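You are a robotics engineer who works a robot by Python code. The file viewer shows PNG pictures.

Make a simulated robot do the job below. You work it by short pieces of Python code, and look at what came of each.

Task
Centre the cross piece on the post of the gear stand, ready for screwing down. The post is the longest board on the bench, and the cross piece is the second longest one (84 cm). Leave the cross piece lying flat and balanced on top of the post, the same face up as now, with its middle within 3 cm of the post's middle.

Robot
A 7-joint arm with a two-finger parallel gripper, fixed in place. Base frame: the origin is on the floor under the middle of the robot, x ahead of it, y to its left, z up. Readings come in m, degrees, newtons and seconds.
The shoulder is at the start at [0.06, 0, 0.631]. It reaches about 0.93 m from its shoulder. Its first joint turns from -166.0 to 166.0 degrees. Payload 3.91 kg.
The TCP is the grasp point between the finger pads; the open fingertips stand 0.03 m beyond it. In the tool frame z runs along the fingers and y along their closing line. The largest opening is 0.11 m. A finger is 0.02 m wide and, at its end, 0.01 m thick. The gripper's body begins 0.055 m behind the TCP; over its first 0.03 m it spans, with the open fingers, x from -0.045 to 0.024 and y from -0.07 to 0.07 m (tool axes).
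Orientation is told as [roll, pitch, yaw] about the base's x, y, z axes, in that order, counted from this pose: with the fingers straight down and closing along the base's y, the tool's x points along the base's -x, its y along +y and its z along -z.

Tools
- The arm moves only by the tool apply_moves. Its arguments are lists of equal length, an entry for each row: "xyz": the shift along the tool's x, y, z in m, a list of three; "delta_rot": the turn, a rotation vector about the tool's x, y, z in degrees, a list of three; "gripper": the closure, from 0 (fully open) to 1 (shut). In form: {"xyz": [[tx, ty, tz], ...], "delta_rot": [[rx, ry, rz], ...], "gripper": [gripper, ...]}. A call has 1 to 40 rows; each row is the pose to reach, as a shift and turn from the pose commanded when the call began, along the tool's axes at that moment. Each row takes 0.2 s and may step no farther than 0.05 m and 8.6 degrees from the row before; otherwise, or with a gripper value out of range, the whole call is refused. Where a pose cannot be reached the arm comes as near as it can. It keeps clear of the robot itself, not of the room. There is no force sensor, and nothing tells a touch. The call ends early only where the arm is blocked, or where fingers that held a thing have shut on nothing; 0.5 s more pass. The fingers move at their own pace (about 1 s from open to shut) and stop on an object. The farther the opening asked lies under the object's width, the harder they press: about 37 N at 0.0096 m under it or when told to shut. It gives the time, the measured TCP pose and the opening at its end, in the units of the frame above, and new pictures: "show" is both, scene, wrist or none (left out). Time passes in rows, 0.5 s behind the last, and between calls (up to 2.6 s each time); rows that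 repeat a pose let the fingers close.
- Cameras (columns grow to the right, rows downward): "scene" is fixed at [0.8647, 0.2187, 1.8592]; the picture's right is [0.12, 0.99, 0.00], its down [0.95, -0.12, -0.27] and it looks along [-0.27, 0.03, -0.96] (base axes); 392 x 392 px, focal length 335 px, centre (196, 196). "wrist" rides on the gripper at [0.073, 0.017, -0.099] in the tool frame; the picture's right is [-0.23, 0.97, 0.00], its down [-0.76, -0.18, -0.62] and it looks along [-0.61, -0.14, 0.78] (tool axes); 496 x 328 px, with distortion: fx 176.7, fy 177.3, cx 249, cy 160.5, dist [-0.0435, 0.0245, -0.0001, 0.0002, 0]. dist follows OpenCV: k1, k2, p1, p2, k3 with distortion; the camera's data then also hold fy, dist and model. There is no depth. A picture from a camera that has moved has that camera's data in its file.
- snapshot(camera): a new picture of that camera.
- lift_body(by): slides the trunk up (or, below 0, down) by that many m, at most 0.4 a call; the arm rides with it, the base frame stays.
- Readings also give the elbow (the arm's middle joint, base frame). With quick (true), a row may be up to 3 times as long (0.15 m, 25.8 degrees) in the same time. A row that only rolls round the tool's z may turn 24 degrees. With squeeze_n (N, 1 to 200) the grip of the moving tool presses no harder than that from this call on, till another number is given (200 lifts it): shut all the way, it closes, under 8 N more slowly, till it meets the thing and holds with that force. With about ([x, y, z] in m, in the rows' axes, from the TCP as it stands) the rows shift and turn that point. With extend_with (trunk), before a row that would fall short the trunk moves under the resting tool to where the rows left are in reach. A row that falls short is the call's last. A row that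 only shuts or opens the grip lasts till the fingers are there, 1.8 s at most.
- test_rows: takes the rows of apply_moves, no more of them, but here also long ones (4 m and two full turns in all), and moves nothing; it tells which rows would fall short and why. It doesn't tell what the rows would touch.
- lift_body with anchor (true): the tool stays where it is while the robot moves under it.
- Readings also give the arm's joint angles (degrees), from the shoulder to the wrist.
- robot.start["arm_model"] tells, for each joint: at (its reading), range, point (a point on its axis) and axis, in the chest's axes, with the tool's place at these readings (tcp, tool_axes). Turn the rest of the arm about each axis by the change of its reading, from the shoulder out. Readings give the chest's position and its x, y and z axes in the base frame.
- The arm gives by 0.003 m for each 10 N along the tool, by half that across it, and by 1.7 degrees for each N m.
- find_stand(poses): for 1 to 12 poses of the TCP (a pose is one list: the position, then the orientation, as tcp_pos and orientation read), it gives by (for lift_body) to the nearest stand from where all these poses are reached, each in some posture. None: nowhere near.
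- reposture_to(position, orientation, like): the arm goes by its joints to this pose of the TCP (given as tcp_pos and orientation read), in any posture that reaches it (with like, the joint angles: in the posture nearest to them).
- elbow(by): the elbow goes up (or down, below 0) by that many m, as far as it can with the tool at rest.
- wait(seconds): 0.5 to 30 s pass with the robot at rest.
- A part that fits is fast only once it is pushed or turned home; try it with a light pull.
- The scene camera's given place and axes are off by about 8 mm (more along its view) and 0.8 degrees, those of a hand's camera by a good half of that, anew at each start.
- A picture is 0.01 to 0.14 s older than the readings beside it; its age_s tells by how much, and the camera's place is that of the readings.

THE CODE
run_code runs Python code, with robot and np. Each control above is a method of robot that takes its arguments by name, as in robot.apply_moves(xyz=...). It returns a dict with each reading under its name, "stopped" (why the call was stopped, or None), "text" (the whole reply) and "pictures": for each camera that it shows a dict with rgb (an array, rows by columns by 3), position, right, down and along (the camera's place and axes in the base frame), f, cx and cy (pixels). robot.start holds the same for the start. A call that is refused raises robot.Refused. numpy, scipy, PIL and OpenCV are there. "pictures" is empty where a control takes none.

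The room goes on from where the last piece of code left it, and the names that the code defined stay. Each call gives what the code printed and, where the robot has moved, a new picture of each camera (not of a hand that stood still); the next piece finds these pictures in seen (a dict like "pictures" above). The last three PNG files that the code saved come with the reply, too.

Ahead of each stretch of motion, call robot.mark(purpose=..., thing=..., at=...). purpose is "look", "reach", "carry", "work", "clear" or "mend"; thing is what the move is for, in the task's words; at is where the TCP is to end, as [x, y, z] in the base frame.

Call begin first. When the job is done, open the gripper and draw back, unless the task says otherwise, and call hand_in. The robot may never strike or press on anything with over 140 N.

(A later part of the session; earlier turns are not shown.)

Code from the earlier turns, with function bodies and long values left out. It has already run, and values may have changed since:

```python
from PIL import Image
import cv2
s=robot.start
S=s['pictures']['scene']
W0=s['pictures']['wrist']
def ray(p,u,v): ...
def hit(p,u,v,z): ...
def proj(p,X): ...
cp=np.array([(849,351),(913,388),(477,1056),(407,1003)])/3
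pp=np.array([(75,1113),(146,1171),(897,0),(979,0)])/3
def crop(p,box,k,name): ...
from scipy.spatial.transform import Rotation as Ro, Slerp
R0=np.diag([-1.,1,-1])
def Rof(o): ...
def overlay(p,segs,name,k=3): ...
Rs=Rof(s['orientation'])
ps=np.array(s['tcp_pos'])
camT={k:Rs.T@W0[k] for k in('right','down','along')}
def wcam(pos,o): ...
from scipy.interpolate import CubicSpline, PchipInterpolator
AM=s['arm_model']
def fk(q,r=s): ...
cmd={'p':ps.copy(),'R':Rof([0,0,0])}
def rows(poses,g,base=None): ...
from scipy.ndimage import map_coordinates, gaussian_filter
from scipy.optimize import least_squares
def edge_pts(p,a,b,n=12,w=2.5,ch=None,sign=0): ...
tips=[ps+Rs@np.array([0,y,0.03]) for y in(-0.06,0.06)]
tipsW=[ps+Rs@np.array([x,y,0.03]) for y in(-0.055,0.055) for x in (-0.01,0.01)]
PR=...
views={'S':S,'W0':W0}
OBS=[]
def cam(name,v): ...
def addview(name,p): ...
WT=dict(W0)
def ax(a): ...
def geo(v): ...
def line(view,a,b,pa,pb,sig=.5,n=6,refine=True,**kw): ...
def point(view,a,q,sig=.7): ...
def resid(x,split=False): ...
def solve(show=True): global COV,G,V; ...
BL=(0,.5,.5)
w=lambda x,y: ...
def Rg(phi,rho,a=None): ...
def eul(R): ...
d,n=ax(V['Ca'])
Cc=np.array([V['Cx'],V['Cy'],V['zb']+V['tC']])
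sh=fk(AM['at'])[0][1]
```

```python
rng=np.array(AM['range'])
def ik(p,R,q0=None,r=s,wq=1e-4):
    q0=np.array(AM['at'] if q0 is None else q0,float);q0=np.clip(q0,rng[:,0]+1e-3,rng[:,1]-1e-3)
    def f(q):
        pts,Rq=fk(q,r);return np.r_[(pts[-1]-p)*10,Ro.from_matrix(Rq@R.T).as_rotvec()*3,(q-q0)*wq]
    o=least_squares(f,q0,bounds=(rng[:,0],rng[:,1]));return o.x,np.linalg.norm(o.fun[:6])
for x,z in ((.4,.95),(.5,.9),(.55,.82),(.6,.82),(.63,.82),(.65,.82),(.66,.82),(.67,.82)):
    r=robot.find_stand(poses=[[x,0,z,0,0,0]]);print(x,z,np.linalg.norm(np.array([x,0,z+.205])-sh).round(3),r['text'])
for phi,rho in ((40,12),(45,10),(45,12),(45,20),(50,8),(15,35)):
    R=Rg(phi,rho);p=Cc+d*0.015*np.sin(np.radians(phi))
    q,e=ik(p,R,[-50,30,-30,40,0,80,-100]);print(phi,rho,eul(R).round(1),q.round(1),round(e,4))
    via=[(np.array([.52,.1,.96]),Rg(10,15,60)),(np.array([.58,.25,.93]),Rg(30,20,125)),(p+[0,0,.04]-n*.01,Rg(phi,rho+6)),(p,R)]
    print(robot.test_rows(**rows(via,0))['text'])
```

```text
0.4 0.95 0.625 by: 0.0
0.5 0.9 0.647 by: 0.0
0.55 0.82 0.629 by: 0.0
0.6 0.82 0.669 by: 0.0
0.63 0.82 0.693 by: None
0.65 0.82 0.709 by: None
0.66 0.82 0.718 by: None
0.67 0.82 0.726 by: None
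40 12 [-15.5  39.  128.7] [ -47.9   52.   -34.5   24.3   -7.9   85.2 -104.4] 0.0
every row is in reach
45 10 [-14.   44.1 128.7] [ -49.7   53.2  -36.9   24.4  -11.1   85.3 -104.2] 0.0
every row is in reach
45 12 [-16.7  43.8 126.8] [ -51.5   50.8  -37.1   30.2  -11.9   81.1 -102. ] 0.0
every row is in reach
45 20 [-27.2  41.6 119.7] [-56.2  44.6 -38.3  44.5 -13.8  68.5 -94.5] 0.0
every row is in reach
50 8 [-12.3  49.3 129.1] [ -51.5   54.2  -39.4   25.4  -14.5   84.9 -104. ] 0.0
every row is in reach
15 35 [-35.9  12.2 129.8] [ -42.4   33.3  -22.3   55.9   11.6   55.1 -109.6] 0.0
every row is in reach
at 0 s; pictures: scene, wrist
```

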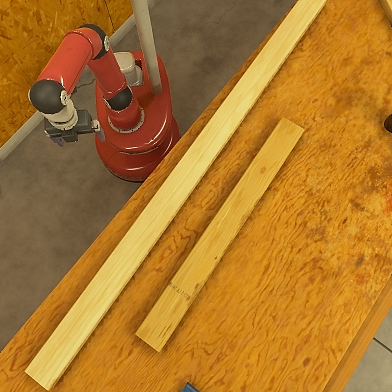

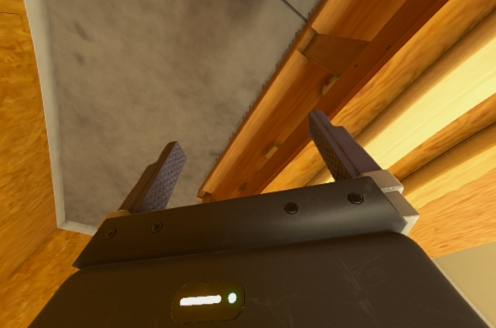

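```python
poly=np.array([(85,984),(240,808),(215,795),(320,650),(355,628),(440,495),(470,482),(495,435),(530,420),(562,472),(497,625),(1003,543),(922,398),(925,335),(965,328),(1000,375),(1030,378),(1145,505),(1165,508),(1212,560),(1258,645),(1225,705),(1275,750),(1470,984)])/3
mask=np.full((328,496),255,np.uint8);cv2.fillPoly(mask,[poly.round().astype(np.int32)],0);mask[[0,-1],:]=0;mask[:,[0,-1]]=0
DT=cv2.distanceTransform(mask,cv2.DIST_L2,3)
def vis(p,X):
    X=np.atleast_2d(X);c=X-p['position'];dz=c@p['along'];q=proj(p,X);o=[]
    for ci,z,(u,v_) in zip(c,dz,q):
        o.append(DT[int(v_),int(u)] if z>0 and np.linalg.norm(ci)/z<2.2 and 0<=u<496 and 0<=v_<328 else 0)
    return np.array(o)
dp,npn=ax(V['Pa']);E0=(G['P0ft']+G['P0bt'])/2
far=np.array([E0+dp*L for L in(1.62,1.83,2.1,2.44)])
for pos in ((0.50,0.05,1.06),):
  for rho in (15,25):
    for y in (25,35,45):
        R=Rg(0,0,y);R=Ro.from_rotvec(np.cross([0,0,-1],ax(15)[0])*np.radians(rho)).as_matrix()@R
        p=wcam(pos,eul(R));q,e=ik(np.array(pos),R);print(pos,rho,y,vis(p,[G['P0ft'],G['P0bt'],G['C0ft'],G['C0bt']]).round(),q.round(),round(e,3))
for pos in ((0.56,0.25,1.06),(0.53,0.28,1.12)):
  for rho in (25,35):
    for y in (85,95,105,115,125):
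        R=Rg(0,rho,138.6)@Ro.from_rotvec([0,0,138.6-y],degrees=True).as_matrix()
        p=wcam(pos,eul(R));q,e=ik(np.array(pos),R);print(pos,rho,y,vis(p,far).round(),vis(p,[G['C1ft'],G['C1bt']]).round(),proj(p,far[1]).round(),q.round(),round(e,3))
def clear(q,r=s):
    pts,_=fk(q,r);out=[]
    def dist(X):
        nb=X@ax(V['Ba'])[1]-V['Bf'];a=np.hypot(np.minimum(nb,0),np.maximum(X[:,2]-V['zb'],0))
        m=np.abs((X-E0)@npn)-V['Pw']/2;b=np.hypot(np.maximum(m,0),np.maximum(X[:,2]-V['zb']-.038,0));return min(a.min(),b.min())
    return np.array([dist(np.linspace(pts[1],pts[3],20)),dist(np.linspace(pts[3],pts[4],20)),dist(np.linspace(pts[4],pts[5],20))])
for phi,rho,h in ((42,12,.045),(47,10,.042),(49,10,.042),(48,12,.044),(50,9,.042)):
    R=Rg(phi,rho);p=Cc+d*0.015;p[2]=V['zb']+h
    for q3 in (0,-20,-40):
        q,e=ik(p,R,[-45+q3/5,50,q3,30,0,80,-100]);print(phi,rho,np.linalg.norm(p-R[:,2]*.205-sh).round(4),q.round(1),clear(q).round(3))
```

```text
(0.5, 0.05, 1.06) 15 25 [ 9.  0. 20.  9.] [ -2.  17.   6.  31.   0. 115. -17.] 0.225
(0.5, 0.05, 1.06) 15 35 [41. 13. 17. 14.] [ -2.  17.   6.  31.   0. 115. -27.] 0.225
(0.5, 0.05, 1.06) 15 45 [67. 47.  0. 14.] [ -2.  17.   6.  31.   0. 115. -37.] 0.225
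(0.5, 0.05, 1.06) 25 25 [23.  1. 29. 32.] [-24.  16. -37.  33.  21. 109. -24.] 0.0
(0.5, 0.05, 1.06) 25 35 [53. 25. 16. 27.] [-23.  16. -36.  33.  20. 109. -34.] 0.0
(0.5, 0.05, 1.06) 25 45 [74. 54.  7. 13.] [-23.  16. -35.  33.  20. 109. -44.] 0.0
(0.56, 0.25, 1.06) 25 85 [0 0 0 0] [34.  0.] [[892. 227.]] [-26.  32. -20.  12.  28. 109. -58.] 0.48
(0.56, 0.25, 1.06) 25 95 [0 0 0 0] [3. 0.] [[603. 250.]] [-25.  32. -17.  12.  26. 109. -67.] 0.48
(0.56, 0.25, 1.06) 25 105 [15.  3.  0.  0.] [0. 2.] [[493. 264.]] [-25.  32. -17.  12.  26. 109. -77.] 0.48
(0.56, 0.25, 1.06) 25 115 [0. 0. 0. 0.] [0. 0.] [[428. 275.]] [-26.  32. -19.  12.  27. 109. -87.] 0.48
(0.56, 0.25, 1.06) 25 125 [0. 0. 0. 0.] [0. 0.] [[380. 284.]] [-25.  32. -16.  12.  25. 109. -97.] 0.48
(0.56, 0.25, 1.06) 35 85 [0 0 0 0] [57. 20.] [[1126.  247.]] [-24.  31. -21.  12.  34. 103. -57.] 0.212
(0.56, 0.25, 1.06) 35 95 [0 0 0 0] [23.  0.] [[665. 263.]] [-24.  31. -20.  12.  33. 103. -67.] 0.212
(0.56, 0.25, 1.06) 35 105 [0 0 0 0] [0. 0.] [[520. 273.]] [-24.  31. -19.  12.  32. 103. -77.] 0.212
(0.56, 0.25, 1.06) 35 115 [1. 0. 0. 0.] [0. 4.] [[444. 282.]] [-24.  31. -17.  12.  30. 103. -87.] 0.212
(0.56, 0.25, 1.06) 35 125 [0. 0. 0. 0.] [0. 0.] [[391. 290.]] [-24.  31. -17.  12.  30. 103. -97.] 0.212
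(0.53, 0.28, 1.12) 25 85 [0 0 0 0] [38.  5.] [[800. 185.]] [-30.  28. -18.  12.  25. 109. -53.] 0.823
(0.53, 0.28, 1.12) 25 95 [0 0 0 0] [12.  0.] [[577. 222.]] [-30.  28. -17.  12.  24. 108. -63.] 0.823
(0.53, 0.28, 1.12) 25 105 [24. 11.  0.  0.] [0. 0.] [[483. 243.]] [-30.  28. -17.  12.  24. 108. -73.] 0.823
(0.53, 0.28, 1.12) 25 115 [4. 0. 0. 0.] [ 0. 19.] [[425. 257.]] [-30.  28. -16.  12.  23. 108. -83.] 0.823
(0.53, 0.28, 1.12) 25 125 [0. 0. 0. 0.] [13. 16.] [[379. 268.]] [-30.  28. -14.  12.  22. 108. -93.] 0.823
(0.53, 0.28, 1.12) 35 85 [0 0 0 0] [68. 30.] [[1028.  190.]] [-30.  28. -21.  12.  31. 102. -53.] 0.549
(0.53, 0.28, 1.12) 35 95 [0 0 0 0] [37.  5.] [[643. 231.]] [-30.  28. -21.  12.  31. 102. -63.] 0.549
(0.53, 0.28, 1.12) 35 105 [0 0 0 0] [9. 0.] [[514. 250.]] [-30.  28. -21.  12.  31. 102. -73.] 0.549
(0.53, 0.28, 1.12) 35 115 [14.  5.  0.  0.] [0. 0.] [[444. 264.]] [-29.  28. -19.  12.  29. 102. -83.] 0.549
(0.53, 0.28, 1.12) 35 125 [0. 0. 0. 0.] [ 0. 19.] [[393. 275.]] [-29.  27. -16.  12.  27. 102. -93.] 0.549
42 12 0.7218 [ -45.3   52.1  -20.1   20.8  -22.5   88.  -101.8] [0.071 0.071 0.083]
42 12 0.7218 [ -47.2   52.8  -31.1   20.8  -12.6   87.4 -103.6] [0.069 0.068 0.08 ]
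42 12 0.7218 [ -49.    53.8  -41.9   20.8   -2.8   87.2 -105.4] [0.066 0.065 0.077]
47 10 0.7204 [ -47.5   52.2  -22.6   23.5  -26.    86.8 -101.1] [0.07  0.067 0.078]
47 10 0.7204 [ -49.6   53.2  -33.8   23.5  -16.1   86.  -103.1] [0.068 0.064 0.075]
47 10 0.7204 [ -51.5   54.4  -44.6   23.5   -6.3   85.6 -105.1] [0.064 0.059 0.07 ]
49 10 0.7184 [-48.7  51.4 -23.6  26.3 -27.6  85.1 -99.8] [0.076 0.07  0.08 ]
49 10 0.7184 [ -51.1   52.5  -34.9   26.3  -17.6   84.2 -102. ] [0.072 0.066 0.076]
49 10 0.7184 [ -53.2   53.9  -45.8   26.3   -7.8   83.7 -104.3] [0.068 0.06  0.071]
48 12 0.7157 [-49.   49.5 -23.1  29.4 -27.3  82.8 -98. ] [0.088 0.081 0.089]
48 12 0.7157 [ -51.8   50.7  -34.6   29.4  -17.3   81.8 -100.4] [0.084 0.076 0.084]
48 12 0.7157 [ -54.1   52.2  -45.6   29.4   -7.5   81.2 -103. ] [0.078 0.07  0.079]
50 9 0.7196 [ -48.7   52.4  -24.2   24.7  -28.    86.2 -100.7] [0.069 0.064 0.075]
50 9 0.7196 [ -50.9   53.5  -35.3   24.7  -18.1   85.4 -102.7] [0.066 0.06  0.071]
50 9 0.7196 [ -52.8   54.8  -46.1   24.7   -8.2   84.9 -104.9] [0.062 0.055 0.067]
at 0 s; pictures: none, as the robot has not moved
```

```python
def Rt(y,tilt,hd): return Ro.from_rotvec(np.cross([0,0,-1],ax(hd)[0])*np.radians(tilt)).as_matrix()@Rof([0,0,y])
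for pos in ((0.50,0.28,1.0),(0.48,0.30,1.04),(0.46,0.32,1.07)):
  for tilt,hd in ((20,50),(25,60),(30,70),(30,50)):
    q,e=ik(np.array(pos),Rt(105,tilt,hd),[-35,15,-20,35,10,105,-80]);print(pos,tilt,hd,q.round(),round(e,3))
    if e>.01:continue
    for y in (95,102,110,118):
        R=Rt(y,tilt,hd);p=wcam(pos,eul(R));print('    ',y,p['position'].round(2),vis(p,far).round(),vis(p,[G['C1ft'],G['C1bt']]).round(),proj(p,far[1]).round())
```

```text
(0.5, 0.28, 1.0) 20 50 [-33.  31. -14.  17.  18. 113. -73.] 0.0
     95 [0.47 0.18 1.07] [0 0 0 0] [0. 0.] [[575. 258.]]
     102 [0.48 0.18 1.07] [12.  0.  0.  0.] [0. 0.] [[501. 267.]]
     110 [0.49 0.18 1.07] [1. 0. 0. 0.] [0. 0.] [[445. 276.]]
     118 [0.5  0.18 1.08] [0. 0. 0. 0.] [0. 0.] [[402. 283.]]
(0.5, 0.28, 1.0) 25 60 [-34.  23. -15.  33.  22. 103. -75.] 0.0
     95 [0.47 0.17 1.06] [0 0 0 0] [0. 6.] [[546. 227.]]
     102 [0.48 0.17 1.06] [22. 10.  0.  0.] [ 0. 10.] [[486. 241.]]
     110 [0.49 0.17 1.06] [11.  7.  4.  2.] [7. 8.] [[437. 253.]]
     118 [0.5  0.17 1.07] [0. 0. 0. 0.] [3. 6.] [[398. 262.]]
(0.5, 0.28, 1.0) 30 70 [-31.  21. -14.  38.  28.  99. -76.] 0.0
     95 [0.48 0.17 1.05] [0 0 0 0] [0. 1.] [[514. 193.]]
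     102 [0.49 0.17 1.05] [35. 27. 18. 10.] [ 0. 14.] [[468. 210.]]
     110 [0.5  0.17 1.05] [ 3. 11. 15. 11.] [ 2. 24.] [[427. 225.]]
     118 [0.51 0.17 1.05] [0. 0. 0. 0.] [17. 22.] [[393. 237.]]
(0.5, 0.28, 1.0) 30 50 [-38.  16. -16.  46.  17.  91. -77.] 0.0
     95 [0.46 0.17 1.05] [0 0 0 0] [0. 0.] [[612. 264.]]
     102 [0.47 0.17 1.06] [0 0 0 0] [0. 6.] [[522. 271.]]
     110 [0.48 0.17 1.06] [11.  6.  3.  0.] [0. 3.] [[459. 279.]]
     118 [0.49 0.17 1.06] [0. 0. 0. 0.] [0. 1.] [[413. 286.]]
(0.48, 0.3, 1.04) 20 50 [-32.  30.   7.  13.   1. 115. -67.] 0.233
(0.48, 0.3, 1.04) 25 60 [-33.  30. -12.  12.  23. 114. -67.] 0.133
(0.48, 0.3, 1.04) 30 70 [-29.  31.  -9.  12.  28. 112. -65.] 0.059
(0.48, 0.3, 1.04) 30 50 [-37.  24. -15.  24.  19. 104. -71.] 0.0
     95 [0.44 0.19 1.09] [0 0 0 0] [0. 0.] [[595. 244.]]
     102 [0.45 0.19 1.1 ] [0 0 0 0] [0. 6.] [[515. 255.]]
     110 [0.46 0.19 1.1 ] [18. 13.  8.  4.] [ 0. 18.] [[456. 266.]]
     118 [0.47 0.19 1.1 ] [0. 0. 0. 0.] [11. 16.] [[412. 274.]]
(0.46, 0.32, 1.07) 20 50 [-36.  28.   6.  13.   1. 115. -64.] 0.42
(0.46, 0.32, 1.07) 25 60 [-36.  29. -11.  12.  21. 113. -64.] 0.314
(0.46, 0.32, 1.07) 30 70 [-33.  29. -12.  12.  30. 112. -62.] 0.231
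(0.46, 0.32, 1.07) 30 50 [-39.  28. -15.  12.  20. 110. -66.] 0.154
at 0 s; pictures: none, as the robot has not moved
```

```python
from scipy.spatial.transform import RotationSpline
def plan(way,ds=0.04,da=7.5,base=None,ease=0.35):
    b=base or cmd
    Pn=np.array([b['p']]+[np.array(w[0],float) for w in way]);Rn=Ro.from_matrix([b['R']]+[w[1] for w in way])
    L=np.maximum(np.linalg.norm(np.diff(Pn,axis=0),axis=1)/ds,np.degrees((Rn[:-1].inv()*Rn[1:]).magnitude())/da)
    for i,w in enumerate(way):
        if len(w)>2:L[i]=max(L[i],w[2])
    t=np.r_[0,np.cumsum(np.maximum(L,.3))]
    fp=PchipInterpolator(t,Pn);fr=Slerp(t,Rn)
    N=max(1,int(np.ceil(t[-1])))
    while True:
        u=np.arange(N+1)/N;u=(1-ease)*u+ease*(3*u**2-2*u**3);tt=np.clip(u*t[-1],0,t[-1])
        X=fp(tt);Q=fr(tt)
        if np.linalg.norm(np.diff(X,axis=0),axis=1).max()<min(.049,ds*1.25) and np.degrees((Q[:-1].inv()*Q[1:]).magnitude()).max()<min(8.5,da*1.25):break
        N+=1
    return [(X[i],Q[i].as_matrix()) for i in range(1,N+1)]
def go(poses,g,**kw):
    global last
    last=robot.apply_moves(**rows(poses,g),**kw)
    print(last['text'])
    if last['stopped'] is None: cmd['p'],cmd['R']=np.array(poses[-1][0]),poses[-1][1]
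    print('err',(np.array(last['tcp_pos'])-poses[-1][0]).round(4),Ro.from_matrix(Rof(last['orientation'])@poses[-1][1].T).as_rotvec(degrees=True).round(2),'clear',clear(last['joint angles'],last).round(3))
    return last
cmd['p']=np.array([.4038,-.0560,.9777])
A1=((0.45,0.10,1.015),Rt(43,15,40))
A2=((0.40,0.38,1.03),Rt(107,29,66))
for p_,R in (A1,A2):
    p=wcam(p_,eul(R));q,e=ik(np.array(p_),R,[-45,15,-35,35,10,105,-60]);print(p['position'].round(2),vis(p,[G['P0ft'],G['P0bt'],G['C0ft'],G['C0bt']]).round(),vis(p,far).round(),vis(p,[G['C1ft'],G['C1bt']]).round(),q.round(),round(e,3))
pl=plan([A1,A2]);print(len(pl),robot.test_rows(**rows(pl,0))['text'])
```

```text
[0.37 0.05 1.09] [13. 53.  0.  0.] [0 0 0 0] [18. 43.] [-42.   8. -40.  51.  15. 110. -34.] 0.0
[0.39 0.27 1.08] [0 0 0 0] [23. 23. 32. 29.] [ 6. 33.] [-54.  21. -23.  32.  23. 101. -62.] 0.0
16 every row is in reach
at 0 s; pictures: scene, wrist
```

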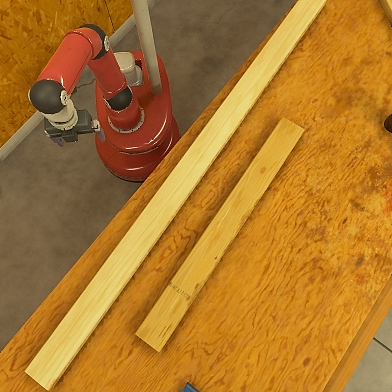

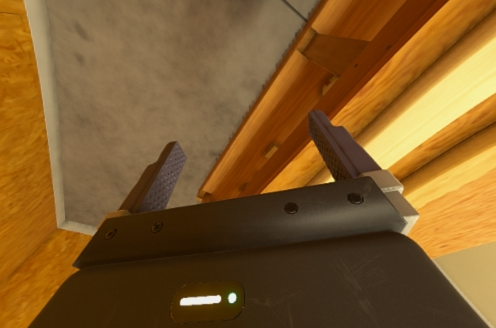

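```python
A1=((0.45,0.11,1.015),Rt(48,16,36))
p=wcam(A1[0],eul(A1[1]));print(vis(p,[G['P0ft'],G['P0bt'],G['C0ft'],G['C0bt'],G['C1ft'],G['C1bt']]).round())
pl=plan([A1]);t=robot.test_rows(**rows(pl+plan([A2],base={'p':np.array(A1[0]),'R':A1[1]}),0))['text'];print(t)
assert t.startswith('every')
robot.mark(purpose='reach',thing='cross piece',at=list(A1[0]))
r1=go(pl,0,show='both')
assert r1['stopped'] is None
robot.mark(purpose='look',thing="the post's far end, which the scene camera does not show",at=list(A2[0]))
r2=go(plan([A2]),0,show='both')
crop(r1['pictures']['wrist'],(0,0,496,328),3,'a.png');crop(r2['pictures']['wrist'],(0,0,496,328),3,'b.png')
```

```text
[ 0. 31.  3.  0. 33. 43.]
every row is in reach
time_s: 2.5
tcp_pos: [0.4499, 0.1096, 1.0154]
orientation: [-3.2, -15.4, 48.4]
opening: 0.1099
joint angles: [-38.5, 6.8, -32.4, 52.3, 12.0, 107.5, -36.2]
elbow: [0.1346, 0.0309, 0.9981]
joints allow a turn about the tool's z of: [210.0, -130.0]
trunk travel left (down, up): [-0.186, 0.004]
chest position: [0.0011, 0.0012, 0.6301]
chest axes: [[1.0, 0.0, -0.0012], [0.0, 1.0, -0.0016], [0.0012, 0.0016, 1.0]]
err [-0.0001 -0.0004  0.0004] [-0.05  0.31 -0.01] clear [0.329 0.364 0.386]
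time_s: 4.9
tcp_pos: [0.4001, 0.3792, 1.0304]
orientation: [-19.8, -21.4, 110.7]
opening: 0.1099
joint angles: [-49.8, 19.7, -12.8, 33.2, 17.4, 100.5, -60.8]
elbow: [0.1696, 0.1189, 0.9689]
joints allow a turn about the tool's z of: [240.0, -110.0]
trunk travel left (down, up): [-0.186, 0.004]
chest position: [0.0012, 0.0014, 0.6309]
chest axes: [[1.0, 0.0, -0.0013], [0.0, 1.0, -0.0028], [0.0013, 0.0028, 1.0]]
err [ 0.0001 -0.0008  0.0004] [-0.12  0.14 -0.06] clear [0.266 0.279 0.315]
at 5 s; pictures: scene, wrist, a.png, b.png
```

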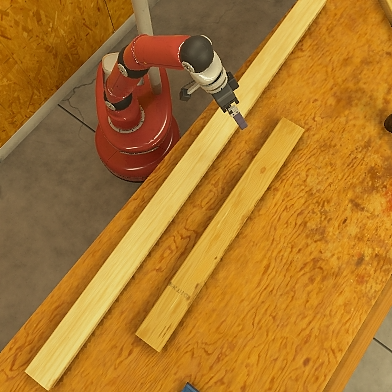

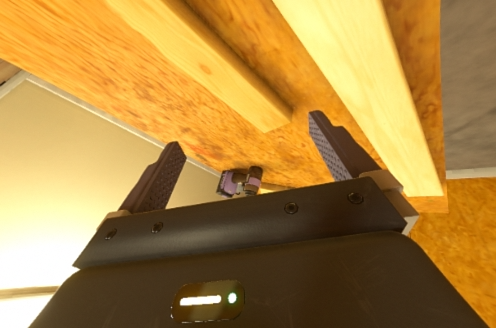

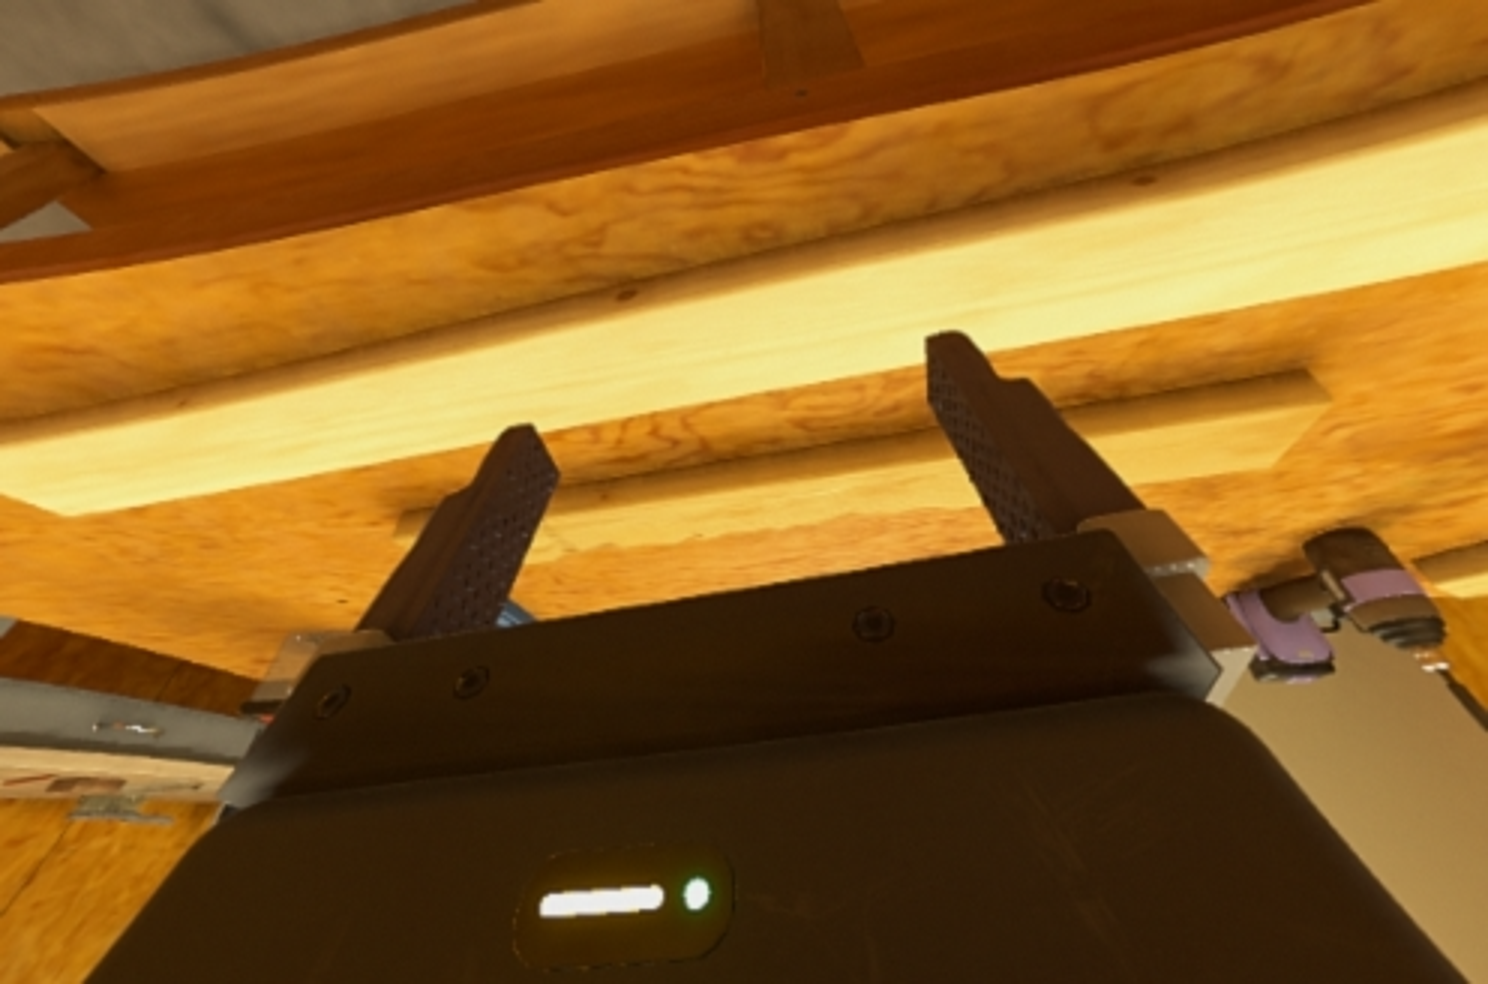

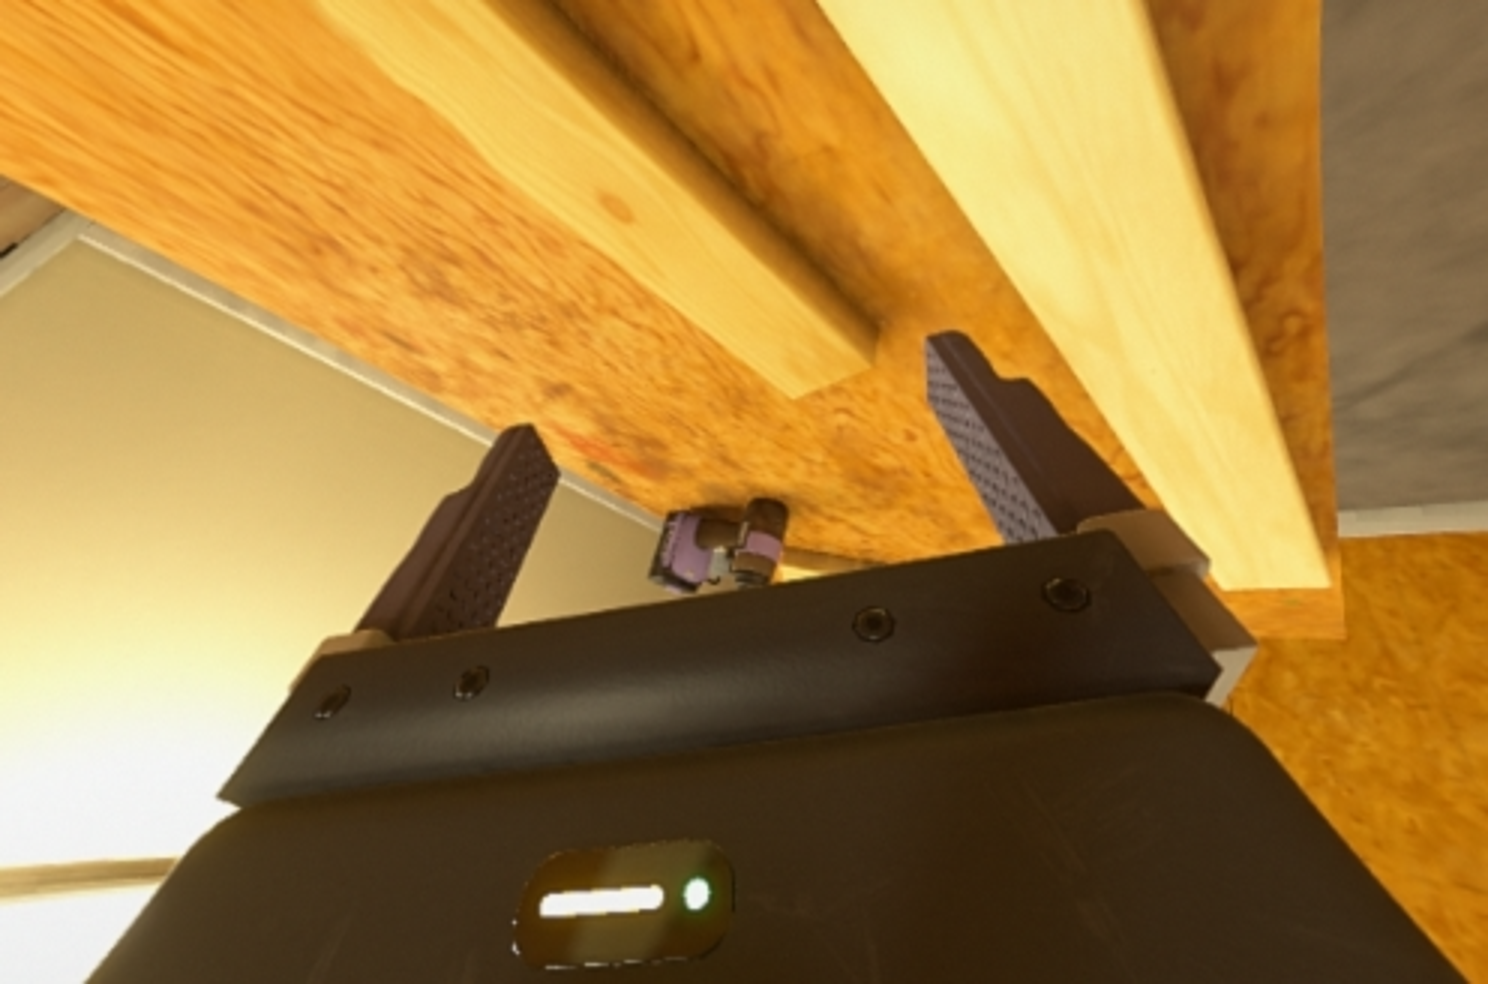

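```python
W1=r1['pictures']['wrist']
def avg(camn,N=6):
    ps_=[robot.snapshot(camera=camn) for _ in range(N)]
    p=dict(ps_[-1]['pictures'][camn]);p['rgb']=np.mean([q['pictures'][camn]['rgb'] for q in ps_],0).round().astype(np.uint8);return p,ps_[-1]
W2,rr=avg('wrist');S2,_=avg('scene')
print(rr['text']);print(W2['position'],r2['pictures']['wrist']['position'],W2['along'],r2['pictures']['wrist']['along'])
a=cv2.cvtColor(W2['rgb'],cv2.COLOR_RGB2GRAY).astype(np.float32);b=cv2.cvtColor(r2['pictures']['wrist']['rgb'],cv2.COLOR_RGB2GRAY).astype(np.float32)
print(cv2.phaseCorrelate(a[:110,100:300],b[:110,100:300]))
crop(W2,(376,130,496,230),10,'a.png');crop(W2,(90,0,310,150),6,'b.png');crop(S2,(90,20,320,250),6,'c.png')
```

```text
taken
[0.3864 0.2664 1.083 ] [0.3864 0.2664 1.083 ] [ 0.0873  0.904  -0.4186] [ 0.0873  0.904  -0.4186]
((0.018447901396257294, 0.030073951332560966), 0.9908577124277751)
at 5 s; pictures: a.png, b.png, c.png
```

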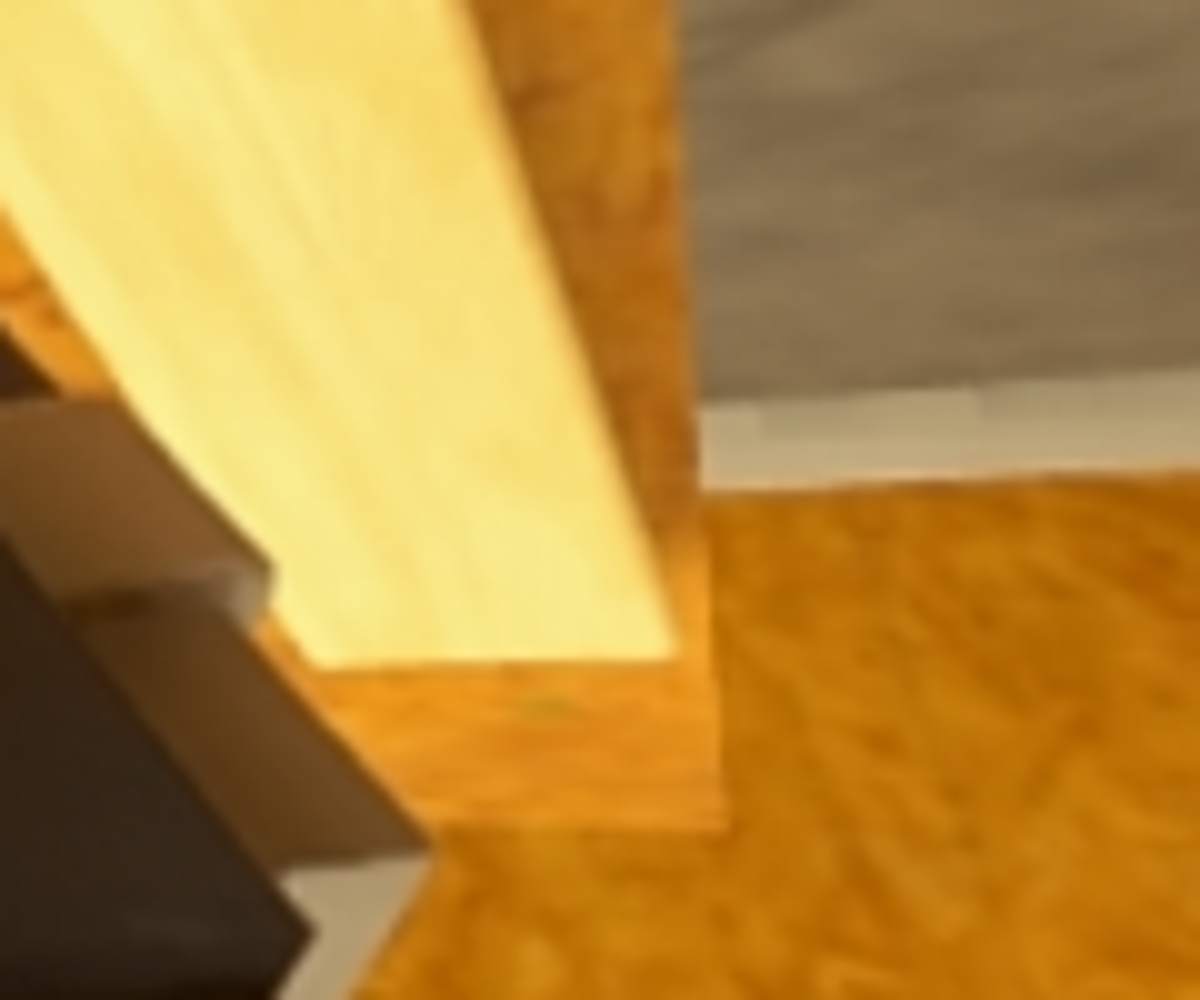

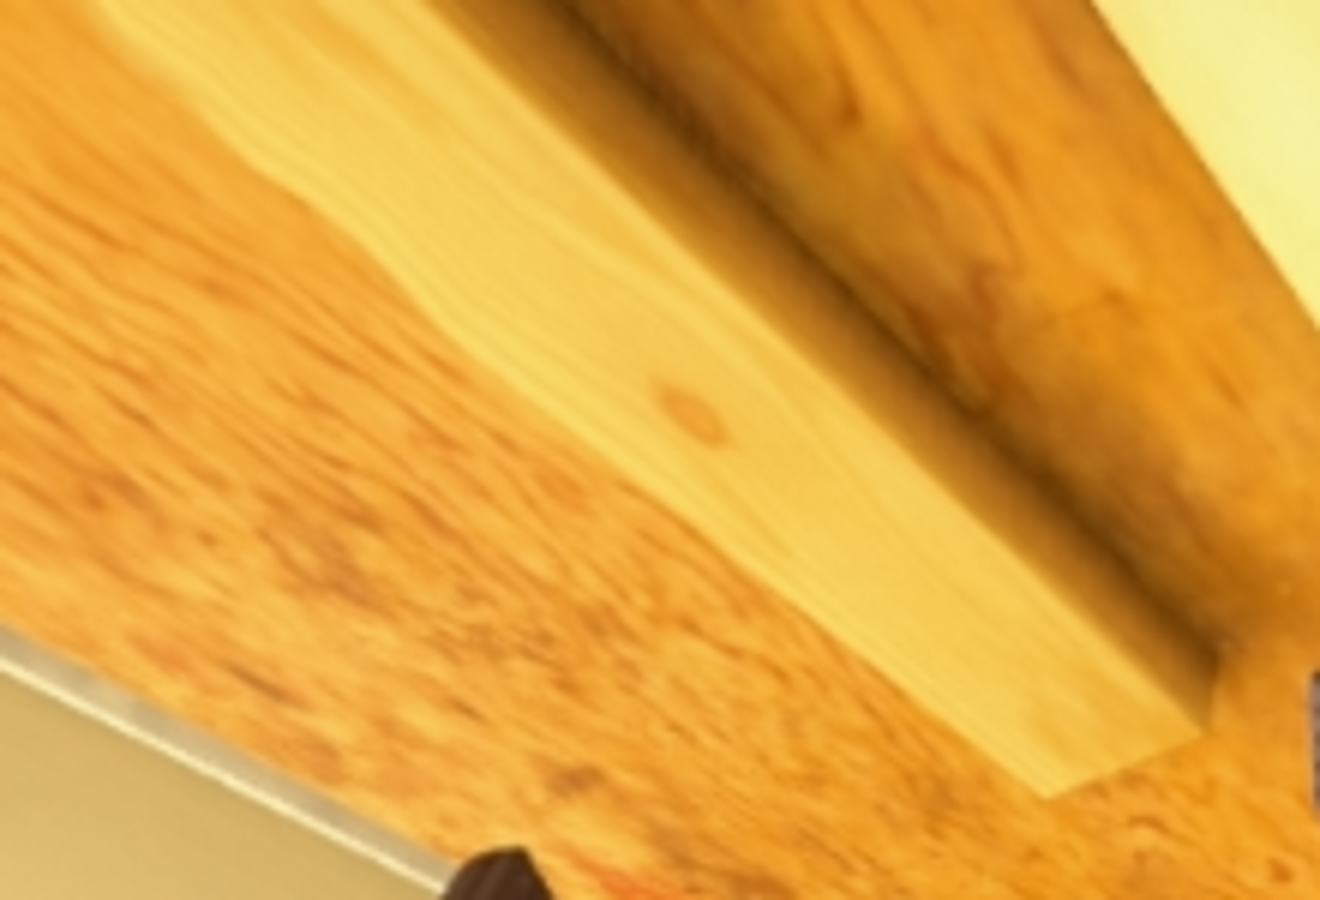

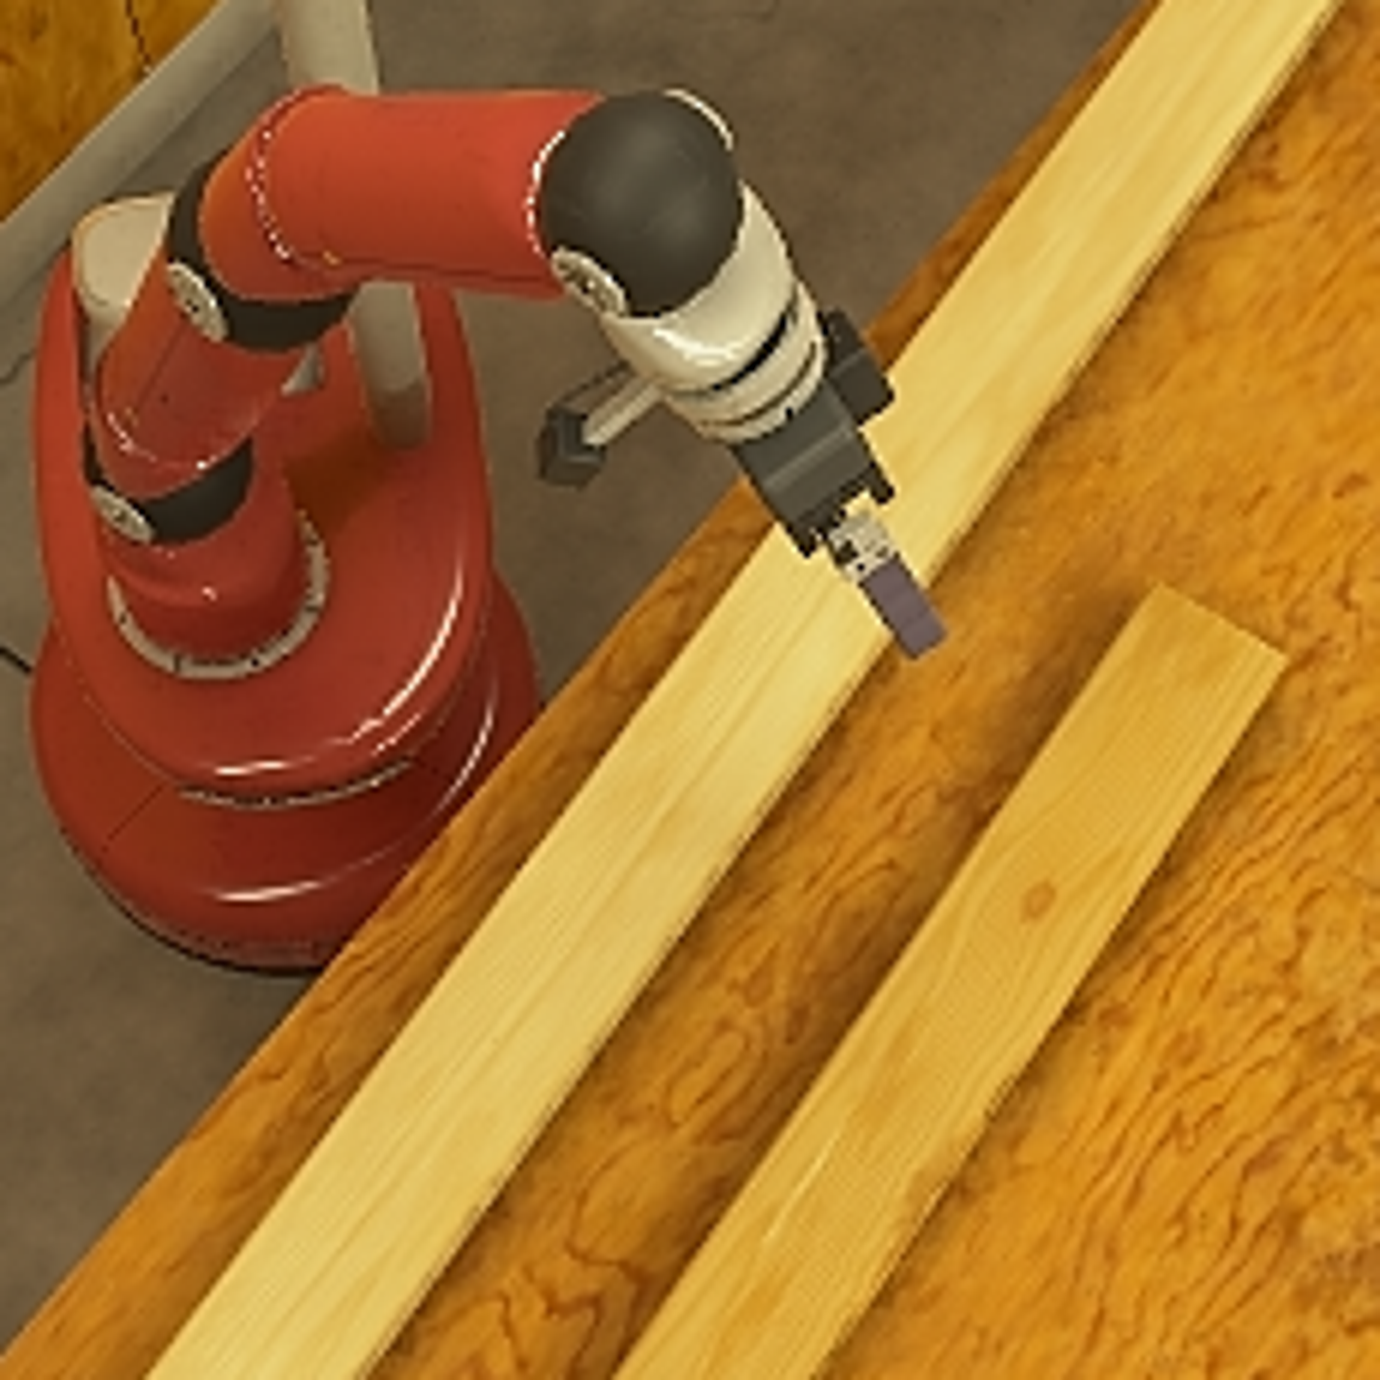

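```python
addview('W1',W1);addview('W2',W2)
t3=lambda x,y:(x/3,y/3)
B=(0,.3,.7)
line('W1','B0f','B1f',t3(10,283),t3(700,147),ch=BL,sig=.5,n=4);line('W1','B0f','B1f',t3(700,147),t3(1360,5),ch=BL,sig=.5,n=4)
line('W1','P0bt','P1bt',t3(85,515),t3(490,446),ch=B,n=3,sig=.7);line('W1','P0bt','P1bt',t3(560,433),t3(915,366),ch=B,n=3,sig=.7);line('W1','P0bt','P1bt',t3(1000,352),t3(1480,262),ch=B,n=3,sig=.7)
line('W1','P0ft','P1ft',t3(10,447),t3(1480,114),ch=BL,sig=1.2)
line('W1','P0ft','P0bt',t3(8,496),t3(60,513),ch=B,n=2,w=1.5)
line('W1','C0ft','C1ft',t3(550,513),t3(950,457),ch=BL,n=3,sig=1);line('W1','C0ft','C1ft',t3(1090,436),t3(1320,402),ch=BL,n=2,sig=1)
line('W1','C1ft','C1bt',t3(1326,407),t3(1276,463),ch=BL,n=3,w=1.5)
line('W1','C0bt','C1bt',t3(1150,483),t3(1265,467),ch=BL,n=2,w=1.5,sig=1)
line('W1','C0fl','C1fl',t3(570,484),t3(925,430),refine=False,n=2,sig=1);point('W1','C1fl',t3(1304,368),1.2);point('W1','C0fl',t3(401,511),1.2)
line('W2','B0f','B1f',t3(1321,5),t3(1337,505),ch=(1,0,-1),sig=.5)
line('W2','P0bt','P1bt',t3(822,5),t3(1140,495),ch=B,sig=.7)
line('W2','P0ft','P1ft',t3(1146,5),t3(1329,580),ch=BL,sig=1)
line('W2','P1ft','P1bt',(376+34,130+66.8),(376+66,130+65.8),ch=B,n=4,w=1.5,sig=.4)
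line('W2','C1ft','C1bt',(90+1190/6,738/6),(90+1060/6,795/6),ch=BL,n=3,w=1.5)
line('W2','C0ft','C1ft',(90+430/6,10/6),(90+1190/6,722/6),ch=BL,sig=1)
line('W2','C0bt','C1bt',(90+800/6,610/6),(90+1035/6,790/6),ch=BL,n=2,sig=1)
line('W2','C0fl','C1fl',(90+570/6,5/6),(90+1215/6,665/6),refine=False,n=2,sig=1.2)
PR['Fcknotx']=(.5,.3);PR['Fcknoty']=(.5,.3)
point('S','Fcknot',(90+1039/6,20+900/6),.4);point('W2','Fcknot',(90+692/6,414/6),.6)
solve()
def mid(v): return np.array([v['Px'],v['Py'],0])+ax(v['Pa'])[0]*v['PL']/2
def midsd():
    J=np.array([(mid({**V,k:V[k]+1e-5})-mid(V))/1e-5 for k in PR]).T;Cv=J@COV@J.T;d_,n_=ax(V['Pa']);return np.sqrt([d_@Cv@d_,n_@Cv@n_])
print('mid',mid(V),midsd())
def rect(p,z,s0=-1.15,s1=1.15,n0=.35,n1=1.3,res=.0016,a=138.7):
    d_,n_=ax(a);ss=np.arange(s0,s1,res);nn=np.arange(n0,n1,res)
    X=(ss[None,:,None]*d_+nn[:,None,None]*n_+[0,0,z]).reshape(-1,3)
    c=X-p['position'];dz=c@p['along'];x=c@p['right']/dz;y=c@p['down']/dz;r2_=x*x+y*y
    if 'dist' in p:
        k1,k2,p1,p2,_=p['dist'];k=1+k1*r2_+k2*r2_**2
        u=p['cx']+p['f']*(x*k+2*p1*x*y+p2*(r2_+2*x*x));v_=p['cy']+p['fy']*(y*k+p1*(r2_+2*y*y)+2*p2*x*y)
    else:u=p['cx']+p['f']*x;v_=p['cy']+p['f']*y
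    u[dz<=0]=-9;sh_=(len(nn),len(ss))
    U=np.clip(u-.5,-9,999).reshape(sh_).astype(np.float32);Vv=np.clip(v_-.5,-9,999).reshape(sh_).astype(np.float32)
    return cv2.remap(p['rgb'],U,Vv,cv2.INTER_CUBIC),X.reshape(*sh_,3),U,Vv
Image.fromarray(np.vstack([rect(cam(k,V),V['zb'],n1=1.05)[0] for k in('S','W1','W2')])).save('a.png')
```

```text
sx=0.0005(0.0056) sy=-0.0007(0.0056) sz=0.0103(0.0034) sa=-0.3562(0.2965) sb=-0.0262(0.2729) sc=0.8970(0.2234) wx=0.0053(0.0008) wy=-0.0012(0.0008) wz=-0.0005(0.0013) wa=0.3903(0.2131) wb=0.2527(0.1994) wc=0.4011(0.1551) zb=0.7782(0.0019) tC=0.0361(0.0010) tP=0.0351(0.0009) Cx=0.6800(0.0017) Cy=0.3378(0.0019) Ca=137.8278(0.2449) Cw=0.0868(0.0009) CL=0.8402(0.0027) Px=1.0471(0.0037) Py=-0.2602(0.0032) Pa=138.0070(0.2193) Pw=0.0879(0.0007) PL=1.6262(0.0094) Ba=134.7661(0.2158) Bf=0.4146(0.0012) Bb=1.2000(0.3000)
S C0ft C1ft [-0.2 -0.1 -0.2 -0.1 -0.1 -0.1]
S C0bt C1bt [0.  0.1 0.1 0.1 0.1 0.1]
S C0ft C0bt [ 0. -0. -0.]
S C1ft C1bt [ 0.1 -0.1 -0. ]
S P0ft P1ft [-0.2 -0.1 -0.1  0.   0.1  0.2]
S P0bt P1bt [-0.6  1.1  1.1  1.1 -0.2 -0.3]
S P0ft P0bt [-0.  0. -0.]
S B0f B1f [ 0.1 -0.   0.  -0.1 -0.2 -0.2]
W0 B0f B1f [-0.2 -0.3 -0.5 -0.5 -0.5 -0.8]
W0 P0fl P1fl [1.2 2.5 0.5]
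W0 P0ft P1ft [1.2 1.1 1.1 1.4 1.4 2. ]
W0 P0bt P1bt [-0.4 -0.4 -0.5 -0.5 -0.4 -0.5]
W0 C0fl C1fl [ 0.4  1.1 -0.2]
W0 C0ft C1ft [-0.  -0.  -0.  -0.1  0.  -0.1]
S pt None [ 0.2 -0.5]
S pt None [-0.2 -0.5]
WT pt None [0.3 0.2]
WT pt None [ 0.4 -0.1]
WT pt None [-0.  0.]
WT pt None [-1.  -0.7]
W1 B0f B1f [ 0.2 -0.3  0.2  0.3]
W1 B0f B1f [ 0.4 -0.  -0.5  0.2]
W1 P0bt P1bt [-0.4 -0.2 -0.3]
W1 P0bt P1bt [-0.  -0.1 -0. ]
W1 P0bt P1bt [0.1 0.1 0.2]
W1 P0ft P1ft [ 0.6  0.9 -0.4  0.3 -0.9 -0.3]
W1 P0ft P0bt [ 0. -0.]
W1 C0ft C1ft [ 0.1 -0.1 -0. ]
W1 C0ft C1ft [0.3 0.1]
W1 C1ft C1bt [ 0. -0.  0.]
W1 C0bt C1bt [-0.3 -0.4]
W1 C0fl C1fl [-0.2  0.5]
W1 C1fl None [0.1 0.2]
W1 C0fl None [0.3 0.2]
W2 B0f B1f [ 0.3  0.2  0.2  0.2 -0.1 -0.3]
W2 P0bt P1bt [-0.3 -0.4 -0.4  0.   0.8  5.8]
W2 P0ft P1ft [-0.5 -1.2 -0.7 -0.5 -0.4 -0.1]
W2 P1ft P1bt [-0.2  0.2  0.  -0.1]
W2 C1ft C1bt [-0.  -0.1  0.1]
W2 C0ft C1ft [ 0.9  0.5  0.3 -0.1 -0.  -0.3]
W2 C0bt C1bt [-1.  -0.9]
W2 C0fl C1fl [-0.3  0.2]
S Fcknot None [-0.   0.1]
W2 Fcknot None [0.1 0.1]
mid [0.44280506 0.28382601 0.        ] [0.00471251 0.0012719 ]
at 5 s; pictures: a.png
```

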